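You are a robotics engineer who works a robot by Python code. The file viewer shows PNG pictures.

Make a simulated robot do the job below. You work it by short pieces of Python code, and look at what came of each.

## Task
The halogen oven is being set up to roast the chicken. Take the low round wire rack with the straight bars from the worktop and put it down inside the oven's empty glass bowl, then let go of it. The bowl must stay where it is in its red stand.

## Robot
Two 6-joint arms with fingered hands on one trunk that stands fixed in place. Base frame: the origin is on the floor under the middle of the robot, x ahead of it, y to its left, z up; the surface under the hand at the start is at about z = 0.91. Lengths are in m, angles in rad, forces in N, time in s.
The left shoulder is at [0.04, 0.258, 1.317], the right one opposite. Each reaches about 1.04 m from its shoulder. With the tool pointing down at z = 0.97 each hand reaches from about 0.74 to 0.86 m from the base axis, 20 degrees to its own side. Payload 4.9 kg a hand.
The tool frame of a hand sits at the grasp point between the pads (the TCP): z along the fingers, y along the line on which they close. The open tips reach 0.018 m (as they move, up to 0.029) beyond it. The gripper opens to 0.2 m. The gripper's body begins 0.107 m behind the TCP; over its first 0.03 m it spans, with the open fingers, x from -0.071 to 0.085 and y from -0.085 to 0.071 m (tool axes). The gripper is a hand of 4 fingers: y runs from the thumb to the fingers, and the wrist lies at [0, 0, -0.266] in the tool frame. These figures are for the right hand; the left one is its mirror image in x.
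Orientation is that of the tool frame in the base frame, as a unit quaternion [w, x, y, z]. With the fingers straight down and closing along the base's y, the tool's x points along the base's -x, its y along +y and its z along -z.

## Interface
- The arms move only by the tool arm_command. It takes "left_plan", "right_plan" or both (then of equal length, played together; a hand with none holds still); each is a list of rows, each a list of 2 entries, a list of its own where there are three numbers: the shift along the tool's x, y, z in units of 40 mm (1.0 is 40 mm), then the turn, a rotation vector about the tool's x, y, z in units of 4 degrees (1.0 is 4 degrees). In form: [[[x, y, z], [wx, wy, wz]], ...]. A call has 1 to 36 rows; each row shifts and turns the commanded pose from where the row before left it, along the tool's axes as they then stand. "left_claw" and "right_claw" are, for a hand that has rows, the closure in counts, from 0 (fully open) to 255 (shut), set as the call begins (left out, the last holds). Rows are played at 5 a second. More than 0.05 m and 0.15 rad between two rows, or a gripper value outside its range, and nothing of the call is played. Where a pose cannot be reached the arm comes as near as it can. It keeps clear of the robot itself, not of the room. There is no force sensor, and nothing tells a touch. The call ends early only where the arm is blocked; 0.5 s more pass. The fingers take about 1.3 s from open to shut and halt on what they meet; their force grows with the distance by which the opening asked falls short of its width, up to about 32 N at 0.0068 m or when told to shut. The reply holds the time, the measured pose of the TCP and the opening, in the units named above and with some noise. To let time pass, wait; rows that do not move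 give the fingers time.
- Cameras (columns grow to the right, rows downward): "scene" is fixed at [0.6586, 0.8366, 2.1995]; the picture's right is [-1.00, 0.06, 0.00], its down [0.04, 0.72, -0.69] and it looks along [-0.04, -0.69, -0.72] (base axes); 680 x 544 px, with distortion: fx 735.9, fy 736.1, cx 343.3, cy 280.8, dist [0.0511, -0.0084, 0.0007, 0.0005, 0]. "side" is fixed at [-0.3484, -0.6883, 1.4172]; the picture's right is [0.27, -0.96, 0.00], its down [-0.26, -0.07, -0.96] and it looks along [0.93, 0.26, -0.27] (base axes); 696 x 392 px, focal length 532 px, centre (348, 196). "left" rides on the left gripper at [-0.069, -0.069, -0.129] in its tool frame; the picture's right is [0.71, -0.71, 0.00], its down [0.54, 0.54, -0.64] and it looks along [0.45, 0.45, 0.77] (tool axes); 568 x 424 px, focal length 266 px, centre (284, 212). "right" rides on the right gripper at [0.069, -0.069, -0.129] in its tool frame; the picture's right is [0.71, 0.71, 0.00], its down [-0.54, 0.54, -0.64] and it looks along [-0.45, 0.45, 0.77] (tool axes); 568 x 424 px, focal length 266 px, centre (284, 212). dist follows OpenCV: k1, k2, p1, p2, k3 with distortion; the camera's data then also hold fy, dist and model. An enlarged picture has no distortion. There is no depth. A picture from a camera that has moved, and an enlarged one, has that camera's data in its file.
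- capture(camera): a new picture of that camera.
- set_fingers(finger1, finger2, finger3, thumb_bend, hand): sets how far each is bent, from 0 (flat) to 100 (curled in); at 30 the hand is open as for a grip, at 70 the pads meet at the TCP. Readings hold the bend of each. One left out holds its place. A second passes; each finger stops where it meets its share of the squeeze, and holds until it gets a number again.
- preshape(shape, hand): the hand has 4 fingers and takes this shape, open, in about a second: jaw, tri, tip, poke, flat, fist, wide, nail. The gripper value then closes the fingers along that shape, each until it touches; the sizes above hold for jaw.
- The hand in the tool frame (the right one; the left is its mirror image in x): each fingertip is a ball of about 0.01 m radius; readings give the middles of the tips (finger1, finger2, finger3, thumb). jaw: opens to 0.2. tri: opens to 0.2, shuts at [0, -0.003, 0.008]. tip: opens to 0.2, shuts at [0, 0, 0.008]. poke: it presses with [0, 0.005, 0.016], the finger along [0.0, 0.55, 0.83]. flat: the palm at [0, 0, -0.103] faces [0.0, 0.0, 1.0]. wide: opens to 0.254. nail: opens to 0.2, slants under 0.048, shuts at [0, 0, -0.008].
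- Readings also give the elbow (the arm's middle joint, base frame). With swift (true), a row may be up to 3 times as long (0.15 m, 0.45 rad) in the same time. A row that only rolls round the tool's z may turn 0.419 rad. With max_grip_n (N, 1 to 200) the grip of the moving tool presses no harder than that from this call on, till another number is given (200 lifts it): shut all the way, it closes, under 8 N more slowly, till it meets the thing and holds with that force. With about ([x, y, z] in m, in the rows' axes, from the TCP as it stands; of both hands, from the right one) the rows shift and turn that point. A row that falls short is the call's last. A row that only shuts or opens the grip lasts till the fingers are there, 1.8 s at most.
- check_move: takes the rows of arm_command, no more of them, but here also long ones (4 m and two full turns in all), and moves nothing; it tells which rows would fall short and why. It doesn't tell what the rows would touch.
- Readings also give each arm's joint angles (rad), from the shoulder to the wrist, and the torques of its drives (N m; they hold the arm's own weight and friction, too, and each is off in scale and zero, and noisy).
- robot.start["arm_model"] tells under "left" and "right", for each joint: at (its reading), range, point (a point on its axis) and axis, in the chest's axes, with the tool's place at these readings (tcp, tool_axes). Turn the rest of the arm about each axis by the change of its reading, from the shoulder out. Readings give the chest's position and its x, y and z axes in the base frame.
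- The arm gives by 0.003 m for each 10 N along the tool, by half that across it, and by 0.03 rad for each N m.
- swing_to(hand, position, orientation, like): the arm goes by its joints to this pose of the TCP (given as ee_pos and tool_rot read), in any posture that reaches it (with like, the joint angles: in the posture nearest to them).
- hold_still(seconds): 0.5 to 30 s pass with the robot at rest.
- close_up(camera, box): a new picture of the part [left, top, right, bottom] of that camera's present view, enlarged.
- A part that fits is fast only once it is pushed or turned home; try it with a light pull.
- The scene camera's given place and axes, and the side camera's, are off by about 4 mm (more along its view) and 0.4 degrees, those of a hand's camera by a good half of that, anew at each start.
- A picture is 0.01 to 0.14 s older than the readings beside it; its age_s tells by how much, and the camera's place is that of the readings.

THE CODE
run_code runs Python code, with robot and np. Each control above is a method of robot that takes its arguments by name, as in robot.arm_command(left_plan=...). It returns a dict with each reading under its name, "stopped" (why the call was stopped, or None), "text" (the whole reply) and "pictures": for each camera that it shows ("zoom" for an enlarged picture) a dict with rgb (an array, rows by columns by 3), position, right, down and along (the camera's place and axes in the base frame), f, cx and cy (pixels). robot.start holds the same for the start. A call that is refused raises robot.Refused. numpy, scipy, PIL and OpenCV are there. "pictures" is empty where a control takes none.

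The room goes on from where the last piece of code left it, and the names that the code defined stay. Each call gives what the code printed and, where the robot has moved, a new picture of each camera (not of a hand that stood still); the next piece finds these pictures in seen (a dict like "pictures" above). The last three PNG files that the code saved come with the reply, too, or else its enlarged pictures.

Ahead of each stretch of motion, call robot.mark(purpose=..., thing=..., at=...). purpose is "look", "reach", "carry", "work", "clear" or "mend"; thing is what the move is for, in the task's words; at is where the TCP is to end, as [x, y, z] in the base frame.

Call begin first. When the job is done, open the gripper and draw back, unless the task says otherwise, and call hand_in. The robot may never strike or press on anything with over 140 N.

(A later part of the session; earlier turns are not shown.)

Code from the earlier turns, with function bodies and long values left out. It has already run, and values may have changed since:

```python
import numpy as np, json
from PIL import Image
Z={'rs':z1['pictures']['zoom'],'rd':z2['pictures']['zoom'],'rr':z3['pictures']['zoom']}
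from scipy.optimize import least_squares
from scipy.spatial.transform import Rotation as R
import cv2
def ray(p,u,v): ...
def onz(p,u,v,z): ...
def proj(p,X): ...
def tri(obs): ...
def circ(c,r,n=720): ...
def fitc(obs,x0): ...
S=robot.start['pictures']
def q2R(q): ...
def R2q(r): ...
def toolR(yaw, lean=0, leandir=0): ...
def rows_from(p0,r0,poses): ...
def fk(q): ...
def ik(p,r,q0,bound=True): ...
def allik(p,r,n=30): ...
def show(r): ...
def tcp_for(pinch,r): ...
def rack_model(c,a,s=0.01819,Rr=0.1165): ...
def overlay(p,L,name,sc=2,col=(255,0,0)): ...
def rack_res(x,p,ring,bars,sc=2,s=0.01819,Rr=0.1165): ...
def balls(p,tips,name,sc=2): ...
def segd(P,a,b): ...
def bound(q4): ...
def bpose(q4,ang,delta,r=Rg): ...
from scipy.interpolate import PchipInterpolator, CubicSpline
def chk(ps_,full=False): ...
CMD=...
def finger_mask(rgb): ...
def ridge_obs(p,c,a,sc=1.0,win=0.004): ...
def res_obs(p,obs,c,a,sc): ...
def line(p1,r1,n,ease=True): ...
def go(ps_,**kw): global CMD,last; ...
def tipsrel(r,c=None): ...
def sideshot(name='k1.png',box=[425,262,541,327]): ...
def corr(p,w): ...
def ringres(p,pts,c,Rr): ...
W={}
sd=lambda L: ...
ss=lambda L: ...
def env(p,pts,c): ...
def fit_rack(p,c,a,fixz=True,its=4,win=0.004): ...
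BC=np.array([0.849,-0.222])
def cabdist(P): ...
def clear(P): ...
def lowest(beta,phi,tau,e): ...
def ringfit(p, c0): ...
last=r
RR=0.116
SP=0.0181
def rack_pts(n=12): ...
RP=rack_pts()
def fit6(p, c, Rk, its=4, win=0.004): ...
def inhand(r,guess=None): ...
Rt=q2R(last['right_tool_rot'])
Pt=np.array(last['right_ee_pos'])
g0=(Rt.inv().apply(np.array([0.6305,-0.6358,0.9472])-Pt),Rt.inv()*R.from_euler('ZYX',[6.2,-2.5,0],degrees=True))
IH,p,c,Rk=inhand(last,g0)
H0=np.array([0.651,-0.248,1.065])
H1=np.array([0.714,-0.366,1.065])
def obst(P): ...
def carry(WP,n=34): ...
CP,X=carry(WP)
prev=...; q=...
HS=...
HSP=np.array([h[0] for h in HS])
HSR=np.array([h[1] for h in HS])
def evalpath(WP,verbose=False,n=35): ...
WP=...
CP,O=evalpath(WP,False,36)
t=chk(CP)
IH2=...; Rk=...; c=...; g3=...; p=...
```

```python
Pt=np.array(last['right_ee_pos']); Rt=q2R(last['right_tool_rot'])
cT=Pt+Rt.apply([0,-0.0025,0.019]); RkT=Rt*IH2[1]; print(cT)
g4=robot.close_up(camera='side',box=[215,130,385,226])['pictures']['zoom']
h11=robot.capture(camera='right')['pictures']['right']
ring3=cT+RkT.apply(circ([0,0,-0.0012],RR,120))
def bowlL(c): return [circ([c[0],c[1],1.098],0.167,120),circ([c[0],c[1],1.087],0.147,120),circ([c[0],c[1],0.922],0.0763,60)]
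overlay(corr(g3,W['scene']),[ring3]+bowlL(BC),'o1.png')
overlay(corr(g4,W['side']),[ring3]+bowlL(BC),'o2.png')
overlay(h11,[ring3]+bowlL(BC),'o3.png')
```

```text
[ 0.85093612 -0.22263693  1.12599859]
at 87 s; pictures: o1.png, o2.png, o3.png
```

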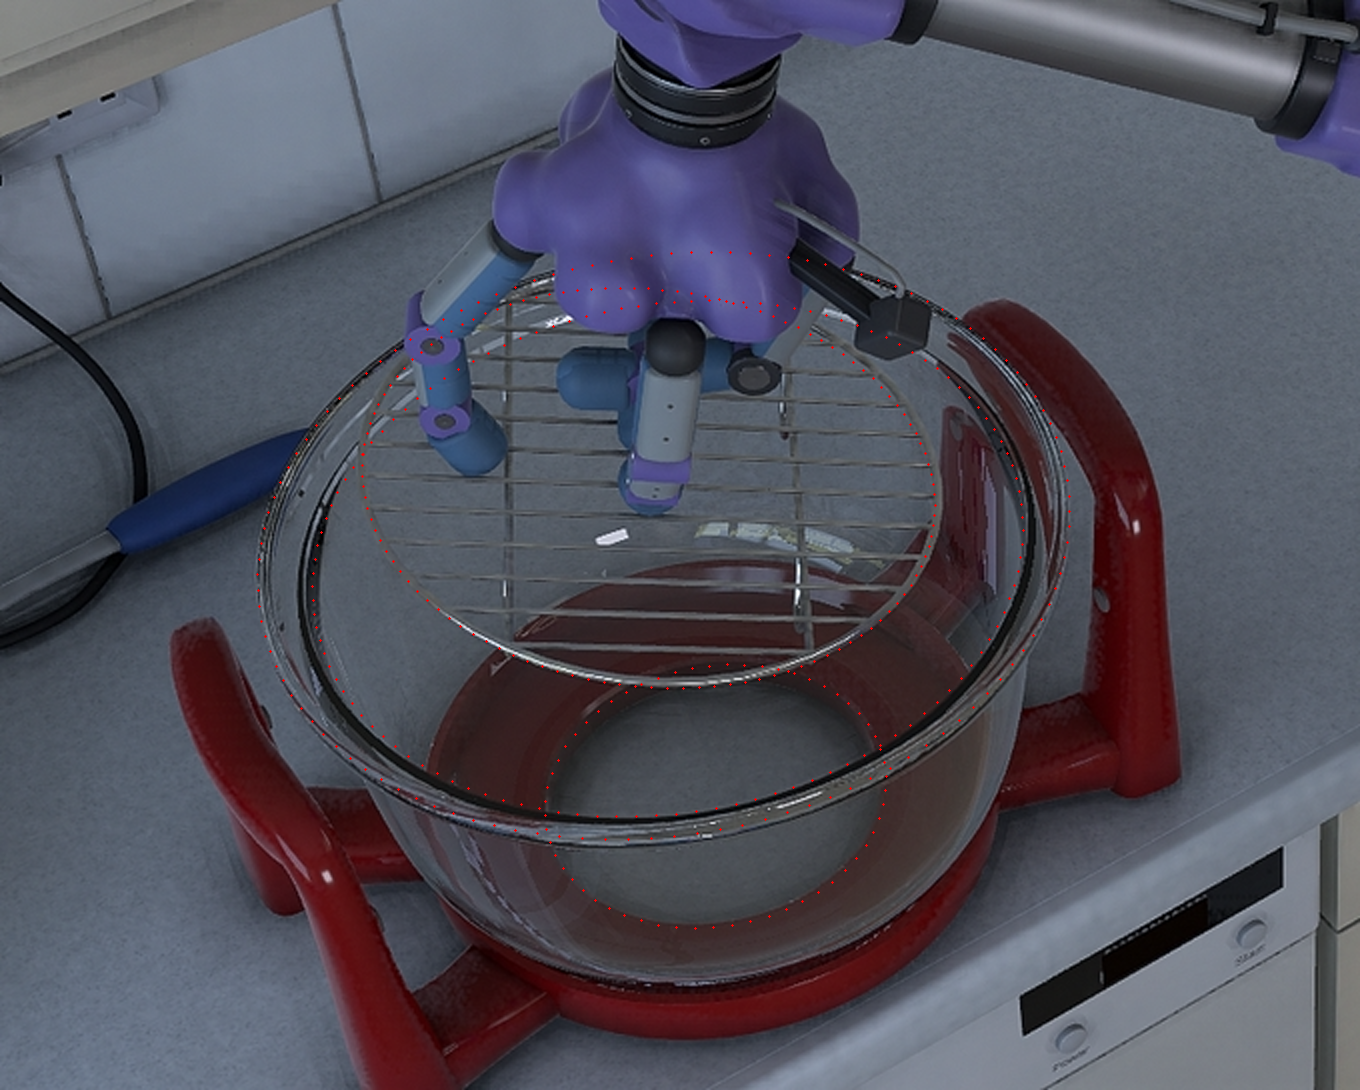

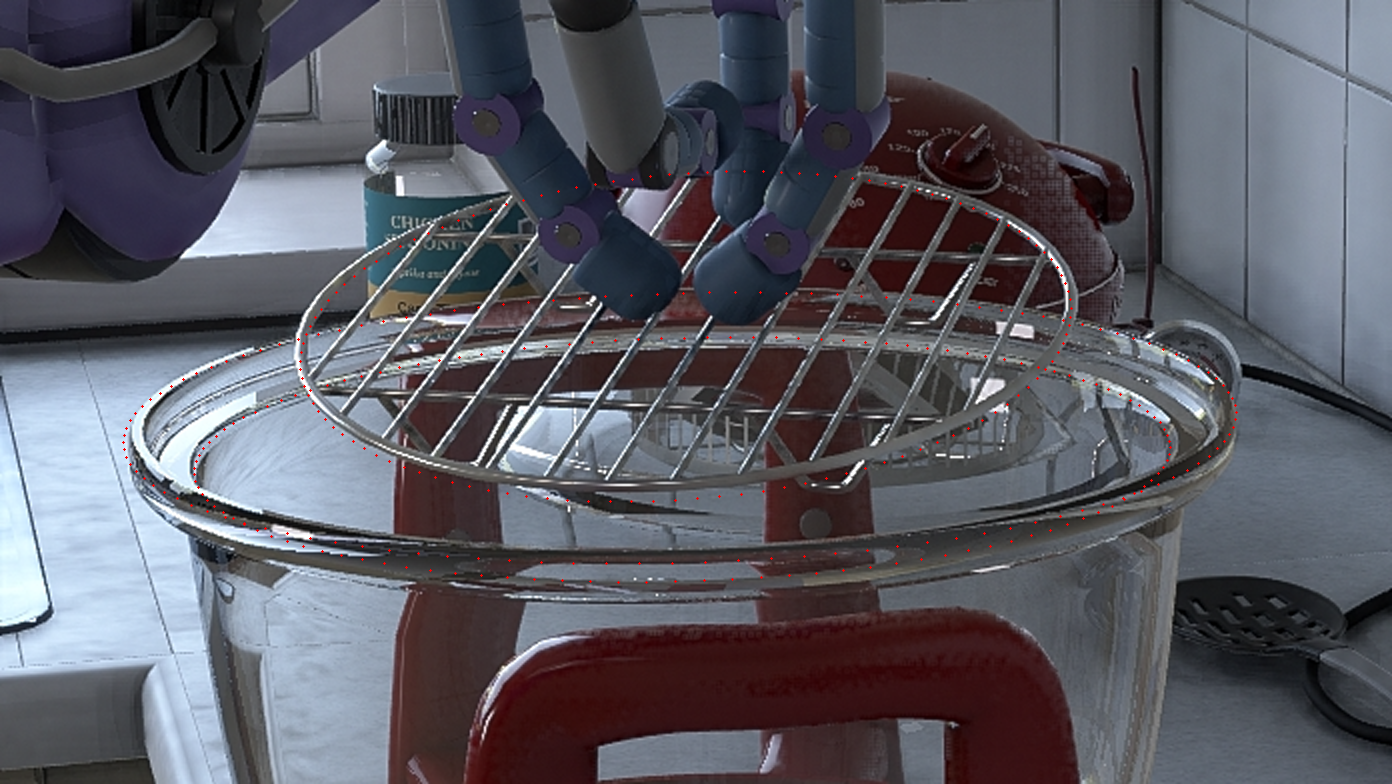

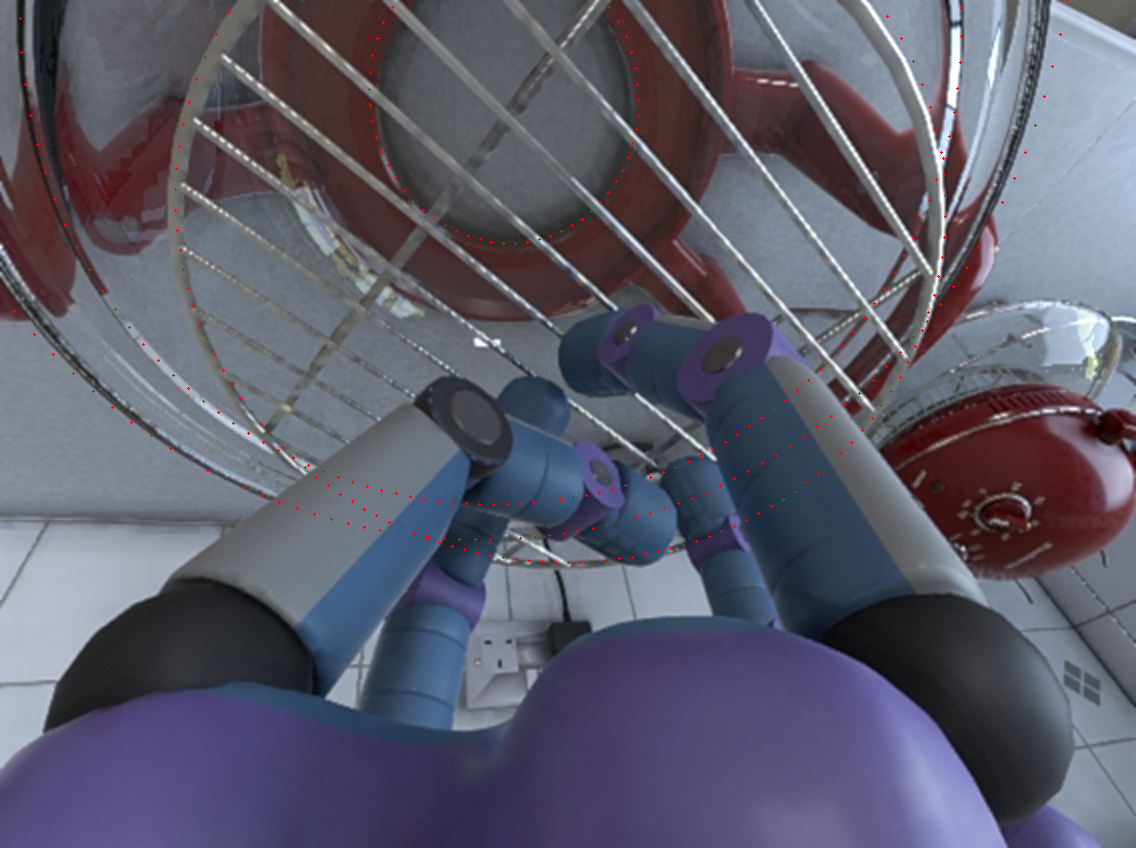

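```python
Rb=toolR(273,9.0,3)
pB=np.array([0.8495,-0.2222,0.990])
L=line(pB,Rb,16)
q,e=ik(pB+[0,0,-0.018],Rb,np.array(last['right_joint angles'])); print(q.round(2),e)
t=chk(L+[(pB+[0,0,-0.018],Rb)]); print(t)
if t.startswith('every'):
    robot.mark(purpose='carry',thing='the low round wire rack',at=[0.8495,-0.2222,0.974])
    r=go(L); show(r)
    IH3,p,c,Rk=inhand(r,IH2)
    g3=robot.close_up(camera='scene',box=[120,220,320,400])['pictures']['zoom']
    g4=robot.close_up(camera='side',box=[225,190,385,290])['pictures']['zoom']
    Image.fromarray(g3['rgb']).resize((1360,1090),Image.LANCZOS).save('k1.png')
    Image.fromarray(g4['rgb']).resize((1392,784),Image.LANCZOS).save('k2.png')
```

```text
[ 1.38 -0.04  0.    0.17  0.49 -1.66  0.49] 0.0003303403895341228
every row is in reach
stopped None
clock 90.1
right_ee_pos [0.8501, -0.2245, 0.9885]
right_tool_rot [0.056, 0.685, 0.724, 0.059]
right_finger_gap 0.038
right_shape fingers
right_bend [70.0, 48.0, 70.0, 94.0]
right_fingertips [[0.012, -0.0008, 0.006], [0.0003, 0.0651, 0.0078], [-0.0119, -0.0003, 0.0059], [0.0, 0.0297, -0.0347]]
right_joint angles [1.306, -0.044, 0.0, 0.351, 0.553, -1.803, 0.55]
right_joint torques [38.42, -0.14, -0.32, 13.52, -0.11, 0.26, -0.01]
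rack centre [ 0.847  -0.2256  0.9708] yaw/pitch/roll [  4.9 -11.7   0.7] in tool [-0.0009 -0.006   0.017 ] 50 0.00037
at 90 s; pictures: scene, right, side, k1.png, k2.png
```

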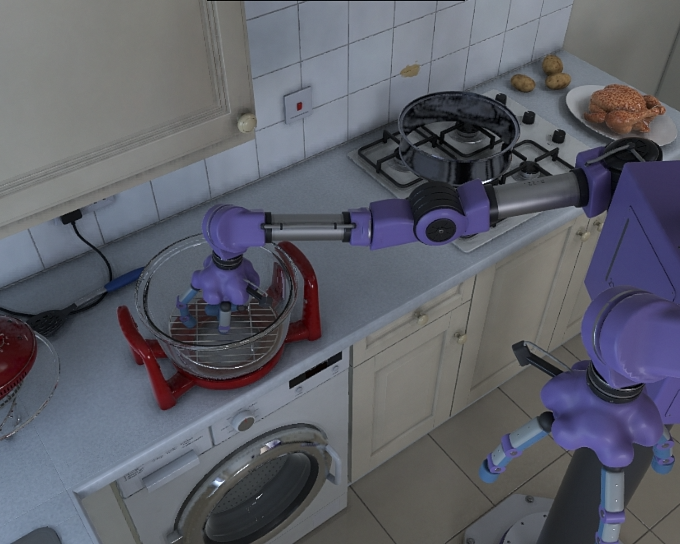

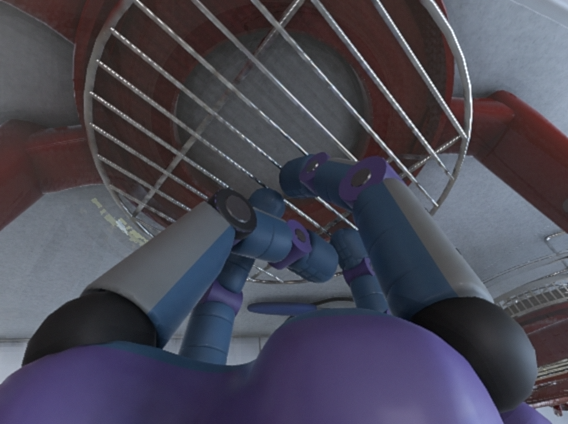

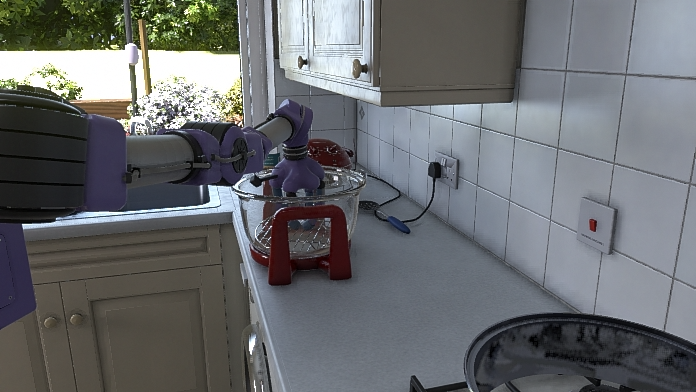

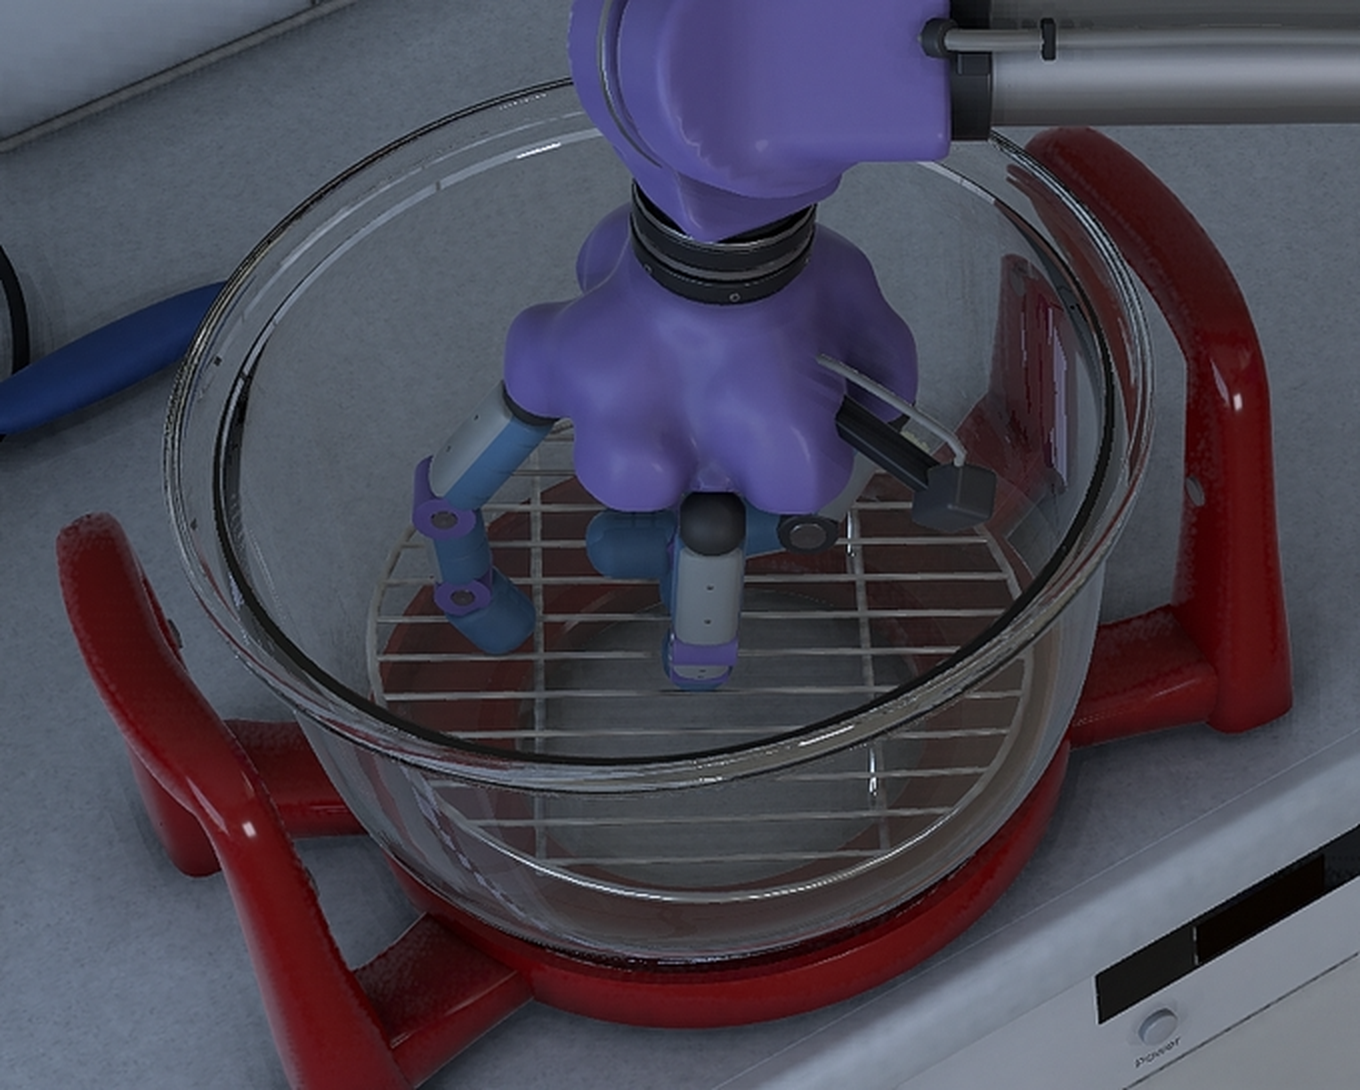

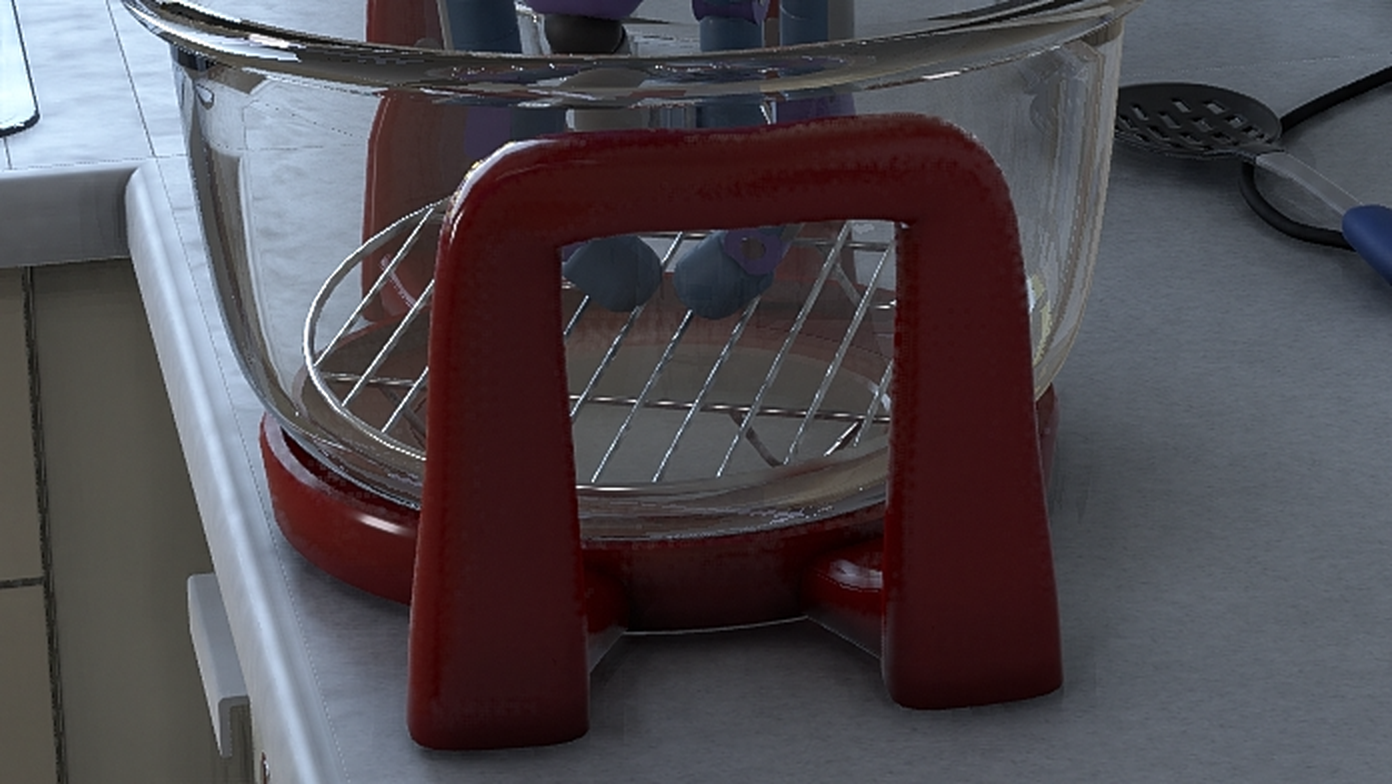

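```python
hA=robot.close_up(camera='right',box=[60,0,500,330])['pictures']['zoom']
def flow(a,b):
    ga=cv2.cvtColor(a['rgb'],cv2.COLOR_RGB2GRAY); gb=cv2.cvtColor(b['rgb'],cv2.COLOR_RGB2GRAY)
    im=np.dstack([ga,gb,gb]); Image.fromarray(im).resize((1136,848),Image.LANCZOS).save('f.png')
Rb=toolR(273,9.4,3)
r=go(line([0.8490,-0.2208,0.980],Rb,4)); show(r)
hB=robot.close_up(camera='right',box=[60,0,500,330])['pictures']['zoom']; flow(hA,hB)
g4=robot.close_up(camera='side',box=[225,190,385,290])['pictures']['zoom']
Image.fromarray(g4['rgb']).resize((1392,784),Image.LANCZOS).save('k2.png')
```

```text
stopped None
clock 91.1
right_ee_pos [0.8485, -0.2214, 0.9818]
right_tool_rot [0.056, 0.684, 0.725, 0.056]
right_finger_gap 0.038
right_shape fingers
right_bend [70.0, 48.0, 70.0, 94.0]
right_fingertips [[0.012, -0.0008, 0.006], [0.0003, 0.0651, 0.0078], [-0.0119, -0.0003, 0.0059], [0.0, 0.0297, -0.0347]]
right_joint angles [1.293, -0.047, 0.0, 0.356, 0.55, -1.798, 0.55]
right_joint torques [36.33, 0.47, 0.14, 11.63, -0.17, 0.27, -0.18]
at 91 s; pictures: scene, right, side, f.png, k2.png
```

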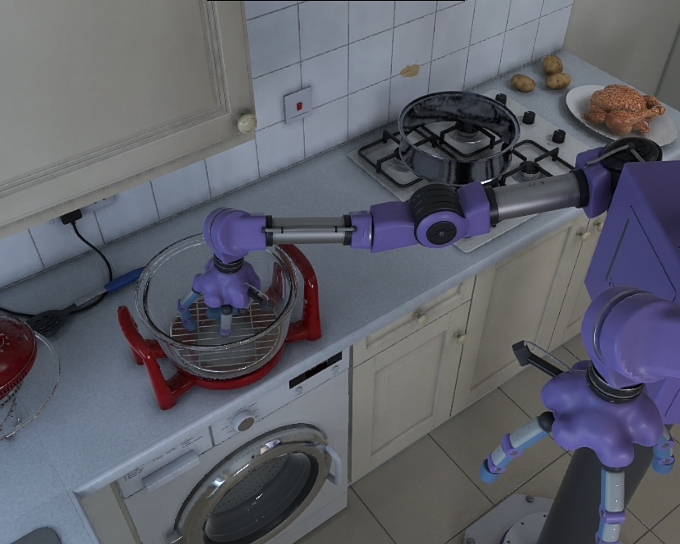

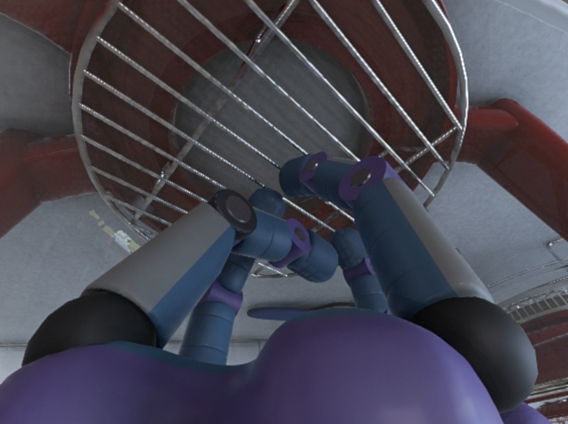

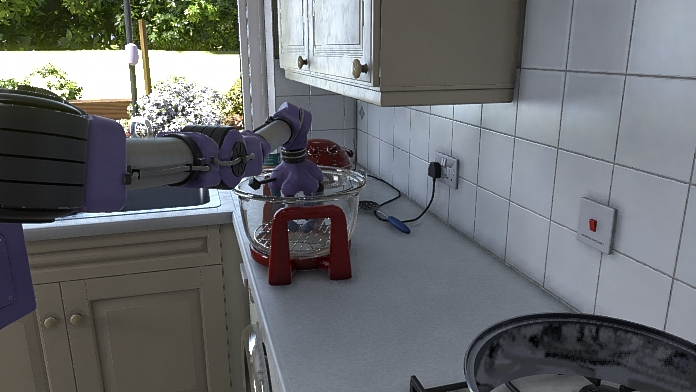

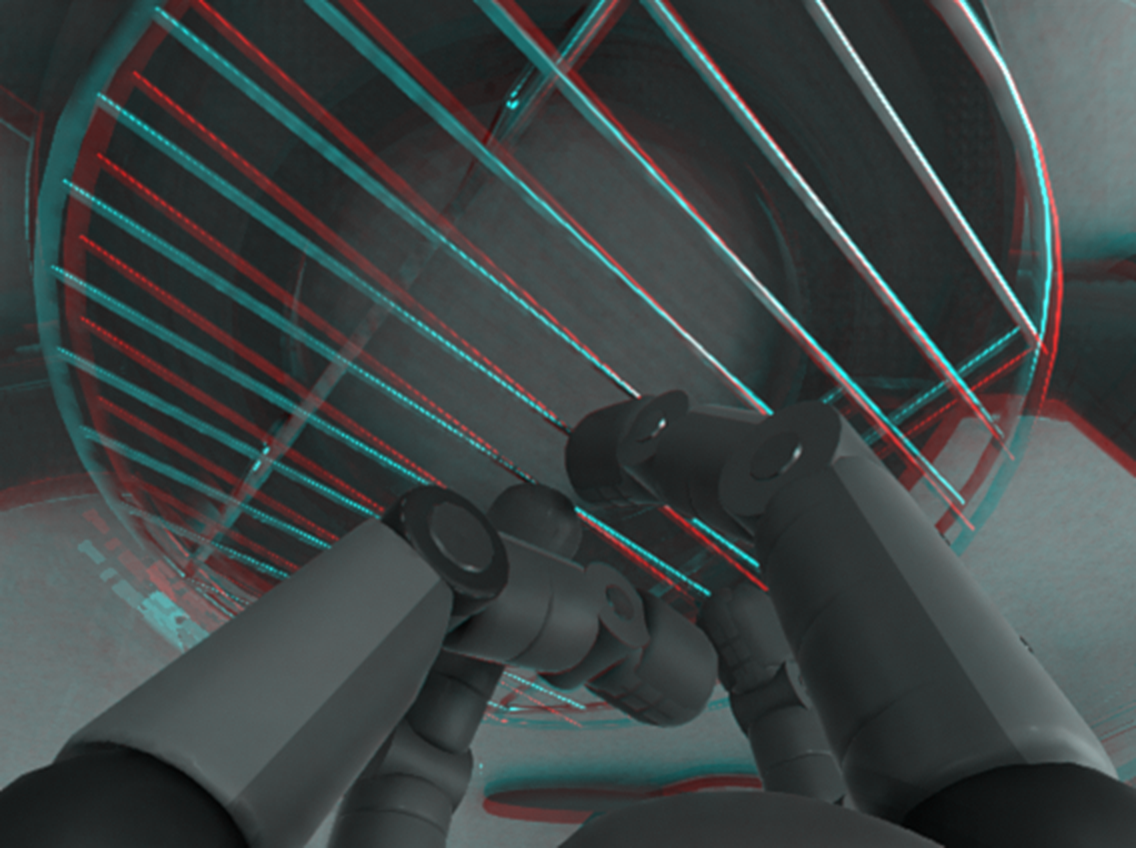

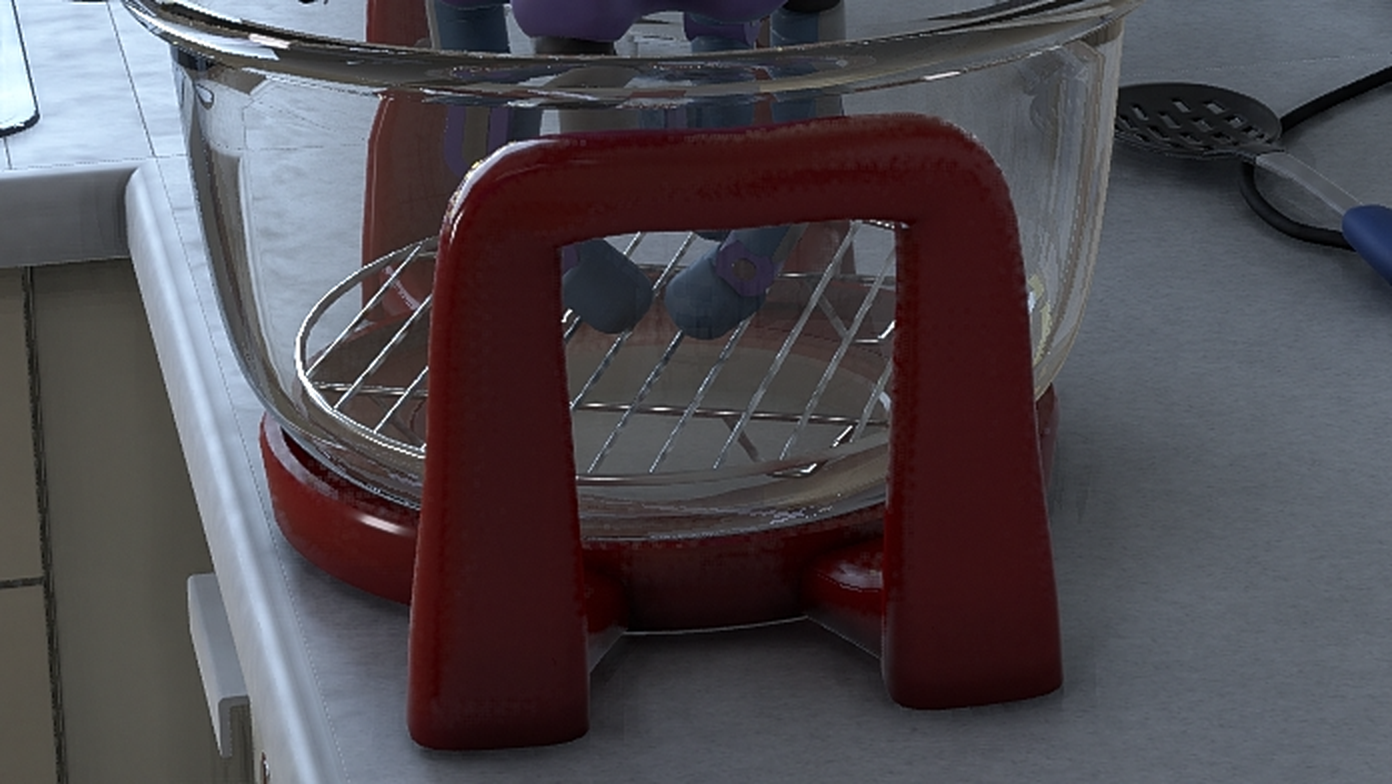

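```python
bef=[(135,73),(98,155),(81,236),(82,317),(99,398),(1047,352),(1014,458),(972,527),(580,725)]
aft=[(98,97),(64,181),(52,268),(58,347),(83,428),(1037,337),(1003,437),(964,502),(584,707)]
def totool(p,r):
    Pt=np.array(r['right_ee_pos']); Rt=q2R(r['right_tool_rot']); q=dict(p); q['position']=Rt.inv().apply(p['position']-Pt)
    for k in('right','down','along'): q[k]=Rt.inv().apply(p[k])
    return q
qB=totool(hB,last)
X0=np.array([onz(qB,u/2,v/2,0.018) for u,v in bef]); piv=np.array([0,0,0.018])
s=least_squares(lambda x:(proj(qB,R.from_rotvec(x[:3]).apply(X0-piv)+piv+x[3:])-np.array(aft)/2).ravel(),np.zeros(6))
print(np.degrees(s.x[:3]).round(2),s.x[3:].round(4),np.abs(s.fun).max().round(2))
Rt=q2R(last['right_tool_rot']); nrm=Rt.apply(R.from_rotvec(s.x[:3]).apply([0,0,-1])); print(nrm.round(3),np.degrees(np.arccos(nrm[2])))
```

```text
[ 5.56  0.35 -1.1 ] [-0.0002  0.0001 -0.0004] 0.93
[-0.061 -0.004  0.998] 3.516112491545949
at 91 s; pictures: none, as the robot has not moved
```

```python
r=go(line([0.8495,-0.2212,0.9760],Rb,3)); show(r)
hC=robot.close_up(camera='right',box=[60,0,500,330])['pictures']['zoom']; flow(hB,hC)
g4=robot.close_up(camera='side',box=[225,190,385,290])['pictures']['zoom']
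Image.fromarray(g4['rgb']).resize((1392,784),Image.LANCZOS).save('k2.png')
```

```text
stopped None
clock 91.9
right_ee_pos [0.8491, -0.2219, 0.9798]
right_tool_rot [0.058, 0.685, 0.724, 0.059]
right_finger_gap 0.0381
right_shape fingers
right_bend [70.0, 48.0, 70.0, 94.0]
right_fingertips [[0.0116, -0.001, 0.0062], [0.0003, 0.0651, 0.0078], [-0.0118, 0.002, 0.0063], [0.0, 0.0297, -0.0347]]
right_joint angles [1.295, -0.045, 0.0, 0.342, 0.539, -1.777, 0.539]
right_joint torques [34.48, -0.46, 0.1, 10.6, -0.12, 0.32, -0.04]
at 92 s; pictures: scene, right, side, f.png, k2.png
```

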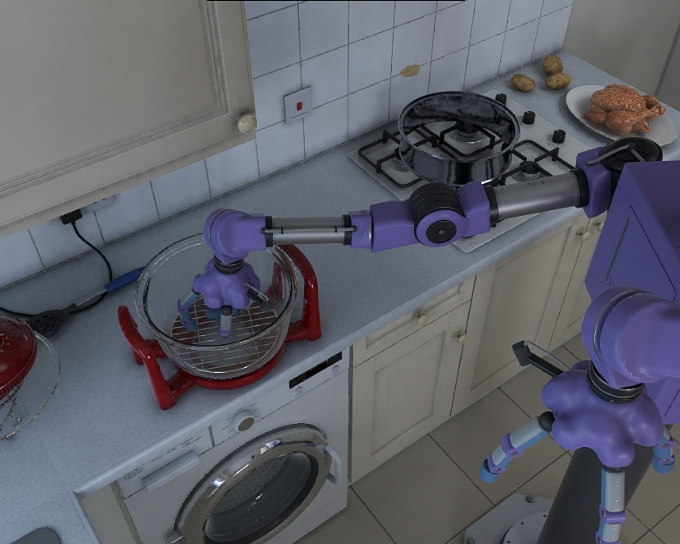

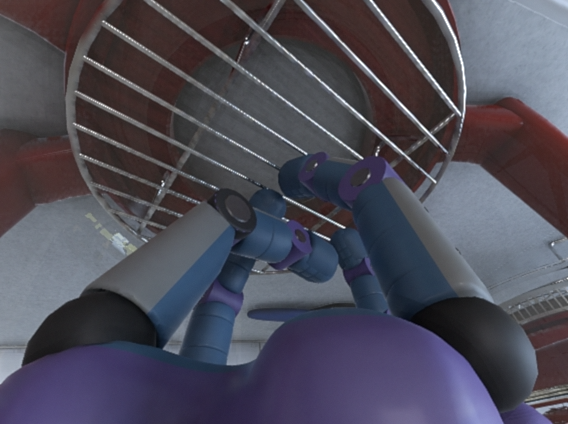

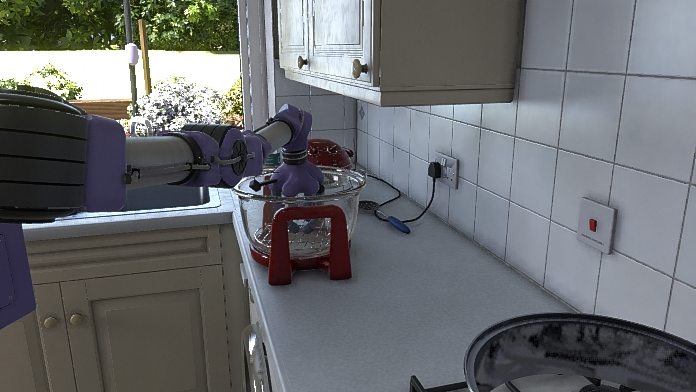

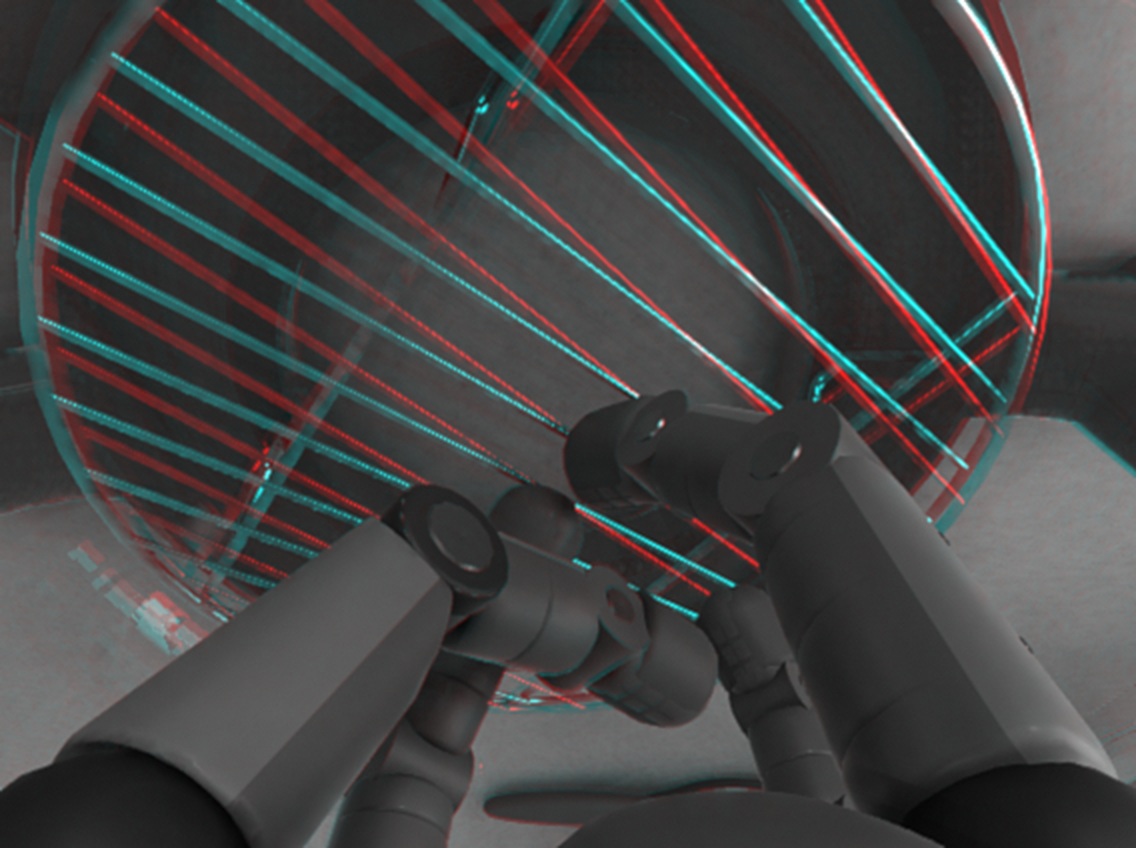

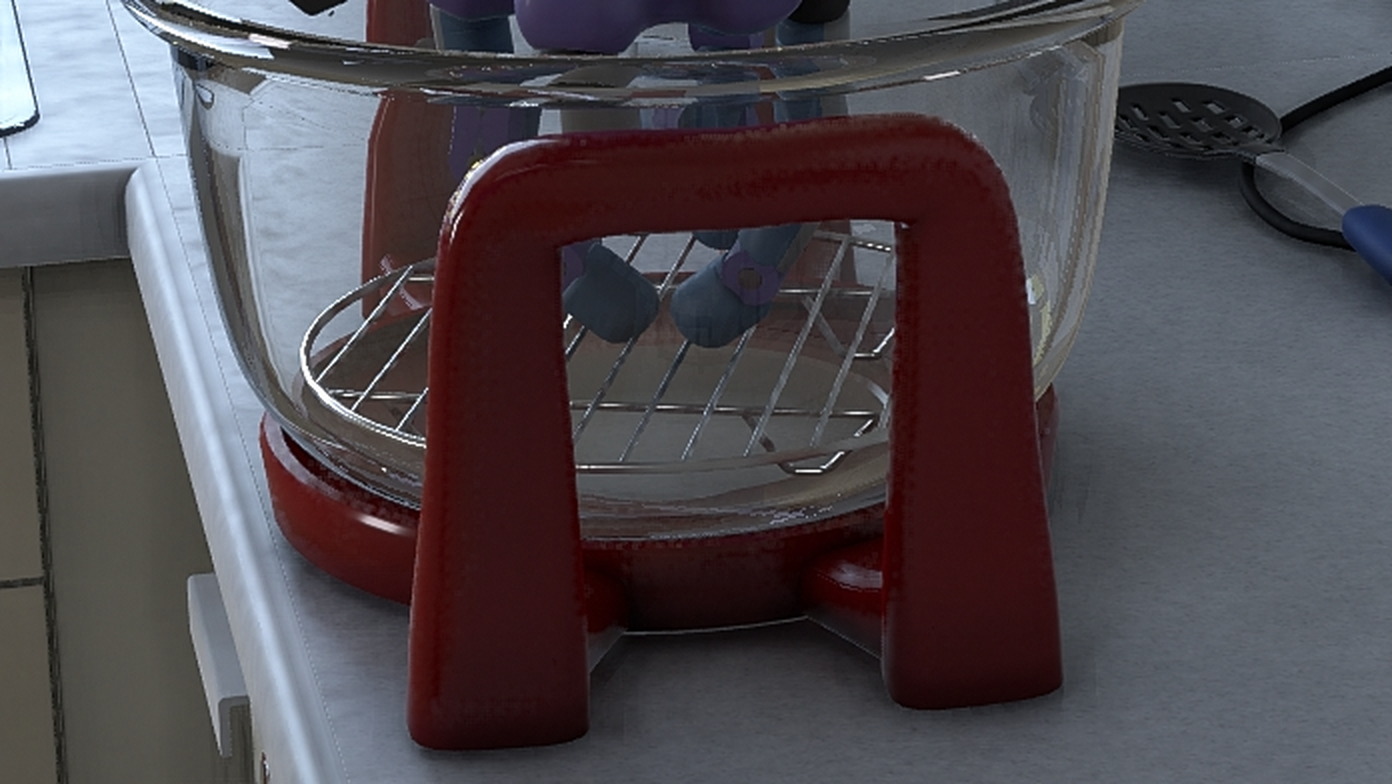

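```python
robot.mark(purpose='clear',thing='the low round wire rack',at=[0.848,-0.2215,1.005])
r=go(line(CMD[0]+[0,0,0.002],Rb,1))
r=robot.set_fingers(finger1=66,finger3=66,hand='right'); show(r)
if min(abs(r['right_fingertips'][0][0]),abs(r['right_fingertips'][2][0]))>0.0165:
    r=go(line([0.8485,-0.2215,1.005],Rb,5)); show(r)
g5=robot.close_up(camera='side',box=[225,190,385,290])['pictures']['zoom']
Image.fromarray(g5['rgb']).resize((1392,784),Image.LANCZOS).save('k2.png')
```

```text
stopped None
clock 93.6
right_ee_pos [0.8495, -0.2214, 0.9798]
right_tool_rot [0.057, 0.684, 0.724, 0.059]
right_finger_gap 0.0416
right_shape fingers
right_bend [66.0, 48.0, 66.0, 94.0]
right_fingertips [[0.0212, -0.0009, 0.007], [0.0003, 0.0651, 0.0078], [-0.0202, -0.0009, 0.0072], [0.0, 0.0297, -0.0347]]
right_joint angles [1.297, -0.047, 0.0, 0.34, 0.539, -1.777, 0.541]
right_joint torques [35.94, -0.28, -0.01, 11.32, -0.18, 0.13, 0.04]
stopped None
clock 95.1
right_ee_pos [0.8485, -0.2205, 1.0063]
right_tool_rot [0.057, 0.684, 0.724, 0.059]
right_finger_gap 0.042
right_shape fingers
right_bend [66.0, 48.0, 66.0, 93.0]
right_fingertips [[0.0205, 0.0, 0.0076], [0.0003, 0.0651, 0.0078], [-0.0201, 0.0007, 0.0083], [-0.0005, 0.0301, -0.0361]]
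right_joint angles [1.29, -0.047, 0.0, 0.422, 0.586, -1.878, 0.586]
right_joint torques [37.86, 0.2, -0.04, 12.08, -0.09, 0.36, -0.08]
at 95 s; pictures: scene, right, side, k2.png
```

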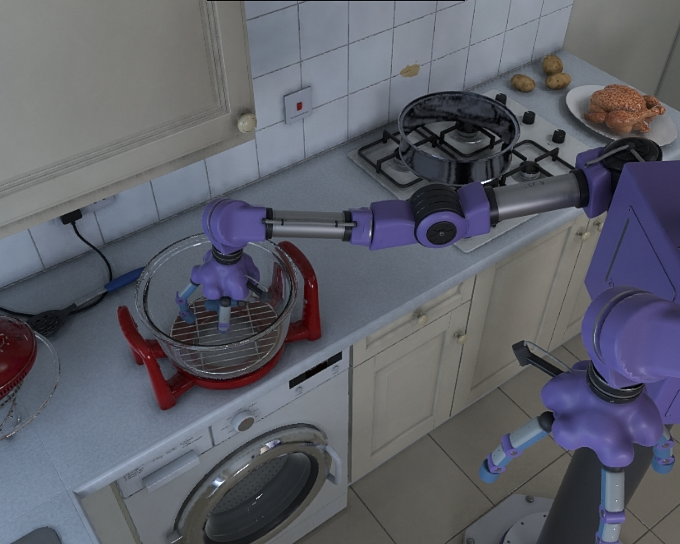

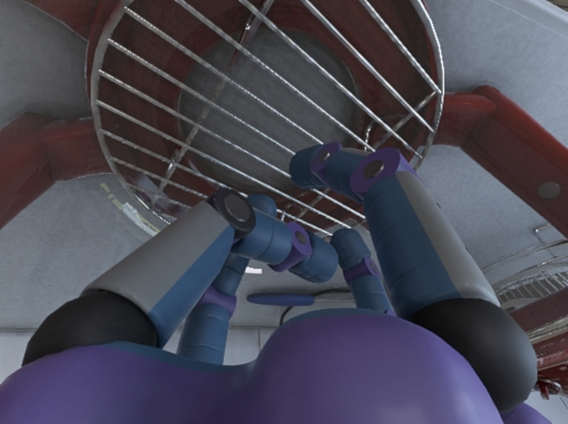

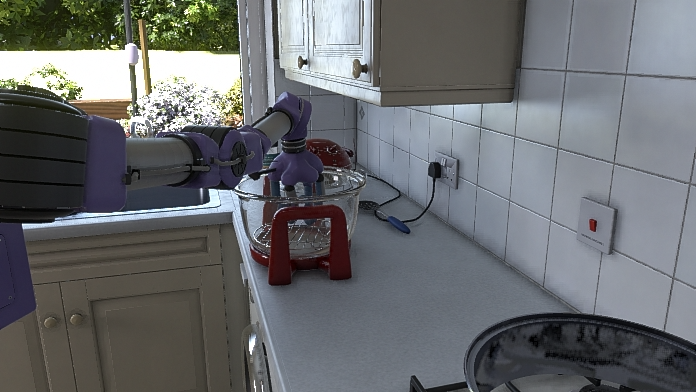

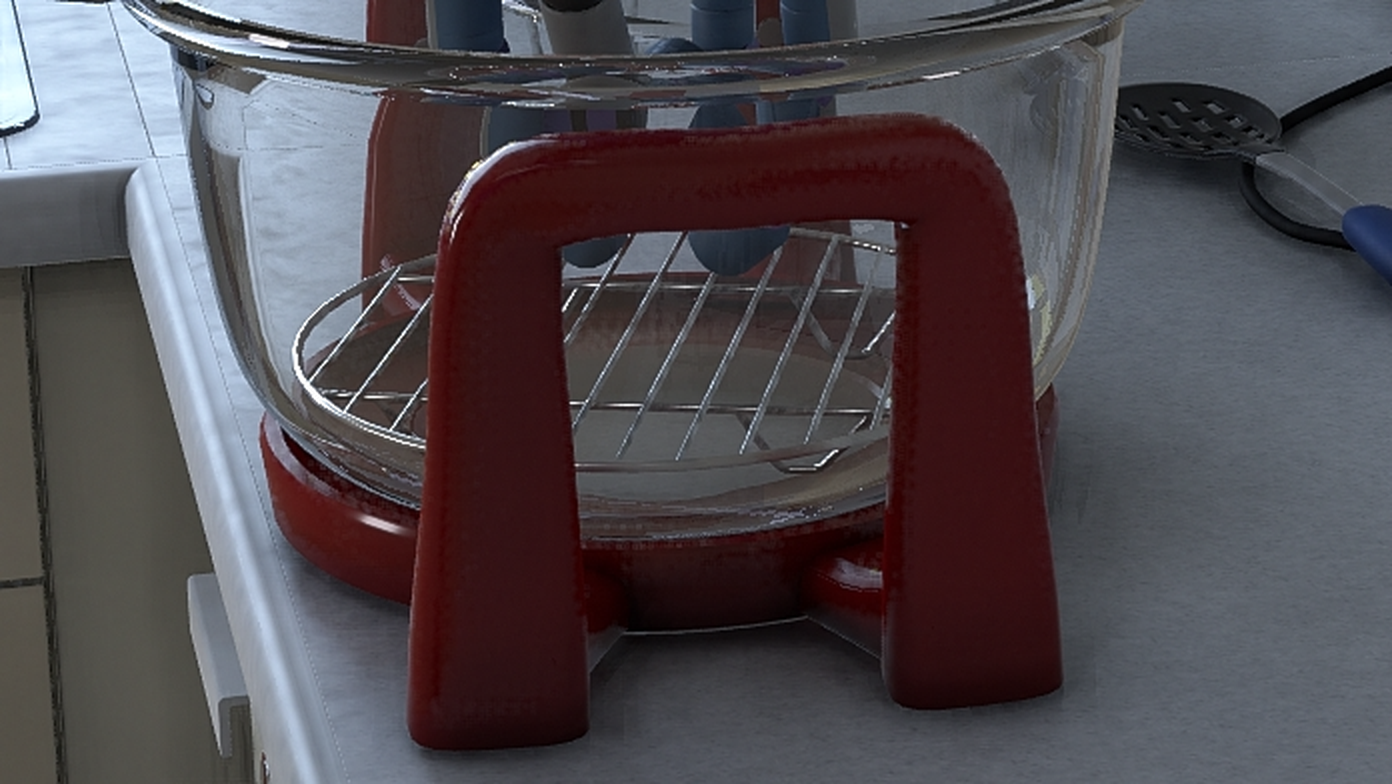

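```python
WP=np.array([[0,0,0,9.4],[0.846,-0.220,1.09,12],[0.836,-0.214,1.175,17],[0.805,-0.195,1.22,24],[0.775,-0.175,1.232,29]]); WP[0,:3]=CMD[0]
d=np.r_[0,np.cumsum(np.linalg.norm(np.diff(WP[:,:3],axis=0),axis=1))]; u=np.arange(1,16)/15; s=0.6*u+0.4*(3*u*u-2*u**3)
X=CubicSpline(d,WP)(s*d[-1]); L=[(x[:3],toolR(273,x[3],3)) for x in X]
OT=np.array([[0.11,0,0.008],[0,0.11,0.008],[-0.11,0,0.008],[0,-0.11,0.008]]); q=np.array(last['right_joint angles']); m=[]
for p_,r_ in L:
    q,e=ik(p_,r_,q); T=p_+r_.apply(OT)
    m.append((obst(T)-0.013,min(cabdist(P)-rad for P,rad in zip(p_+r_.apply(HSP),HSR)),min(cabdist(P) for P in T),q[5],e))
m=np.array(m); print(m.round(3)); t=chk(L); print(t)
if t.startswith('every') and m[:,0].min()>0.012 and m[:,1].min()>0.04:
    robot.mark(purpose='clear',thing='the low round wire rack',at=[float(v) for v in L[-1][0]])
    r=go(L,right_claw=0); show(r)
    g6=robot.close_up(camera='scene',box=[125,220,320,400])['pictures']['zoom']
    g7=robot.close_up(camera='side',box=[190,145,440,295])['pictures']['zoom']
    Image.fromarray(g6['rgb']).resize((1360,1090),Image.LANCZOS).save('k1.png')
    gray=lambda p:cv2.cvtColor(p['rgb'],cv2.COLOR_RGB2GRAY)
    Image.fromarray(np.dstack([gray(Z['bd']),gray(g7),gray(g7)])).resize((1392,784),Image.LANCZOS).save('k2.png')
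    Sn=robot.capture(camera='scene')['pictures']['scene']
    Image.fromarray(np.dstack([gray(S['scene']),gray(Sn),gray(Sn)])).resize((1360,1088),Image.LANCZOS).save('k3.png')
```

```text
[[ 0.02   0.104  0.287 -1.927  0.   ]
 [ 0.02   0.105  0.273 -1.981  0.   ]
 [ 0.019  0.103  0.257 -2.028  0.   ]
 [ 0.019  0.096  0.238 -2.069  0.   ]
 [ 0.02   0.091  0.219 -2.108  0.   ]
 [ 0.022  0.088  0.198 -2.147  0.   ]
 [ 0.025  0.087  0.179 -2.193  0.   ]
 [ 0.028  0.09   0.16  -2.247  0.   ]
 [ 0.035  0.096  0.146 -2.311  0.   ]
 [ 0.042  0.106  0.135 -2.381  0.   ]
 [ 0.049  0.104  0.127 -2.449  0.   ]
 [ 0.053  0.107  0.125 -2.508  0.   ]
 [ 0.056  0.113  0.128 -2.555  0.   ]
 [ 0.058  0.122  0.135 -2.588  0.   ]
 [ 0.058  0.131  0.143 -2.609  0.   ]]
every row is in reach
stopped None
clock 98.6
right_ee_pos [0.7747, -0.1764, 1.2332]
right_tool_rot [0.174, 0.665, 0.703, 0.182]
right_finger_gap 0.1998
right_shape jaw
right_bend [30.0, 30.0, 30.0, 30.0]
right_fingertips [[0.1107, -0.0009, 0.0077], [0.0004, 0.11, 0.0079], [-0.1098, 0.0005, 0.008], [-0.0004, -0.1096, 0.008]]
right_joint angles [1.065, -0.162, 0.0, 1.426, 0.958, -2.623, 1.07]
right_joint torques [33.1, -1.09, -0.18, 9.05, 0.0, 0.31, -0.01]
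at 99 s; pictures: scene, right, side, k1.png, k2.png, k3.png
```

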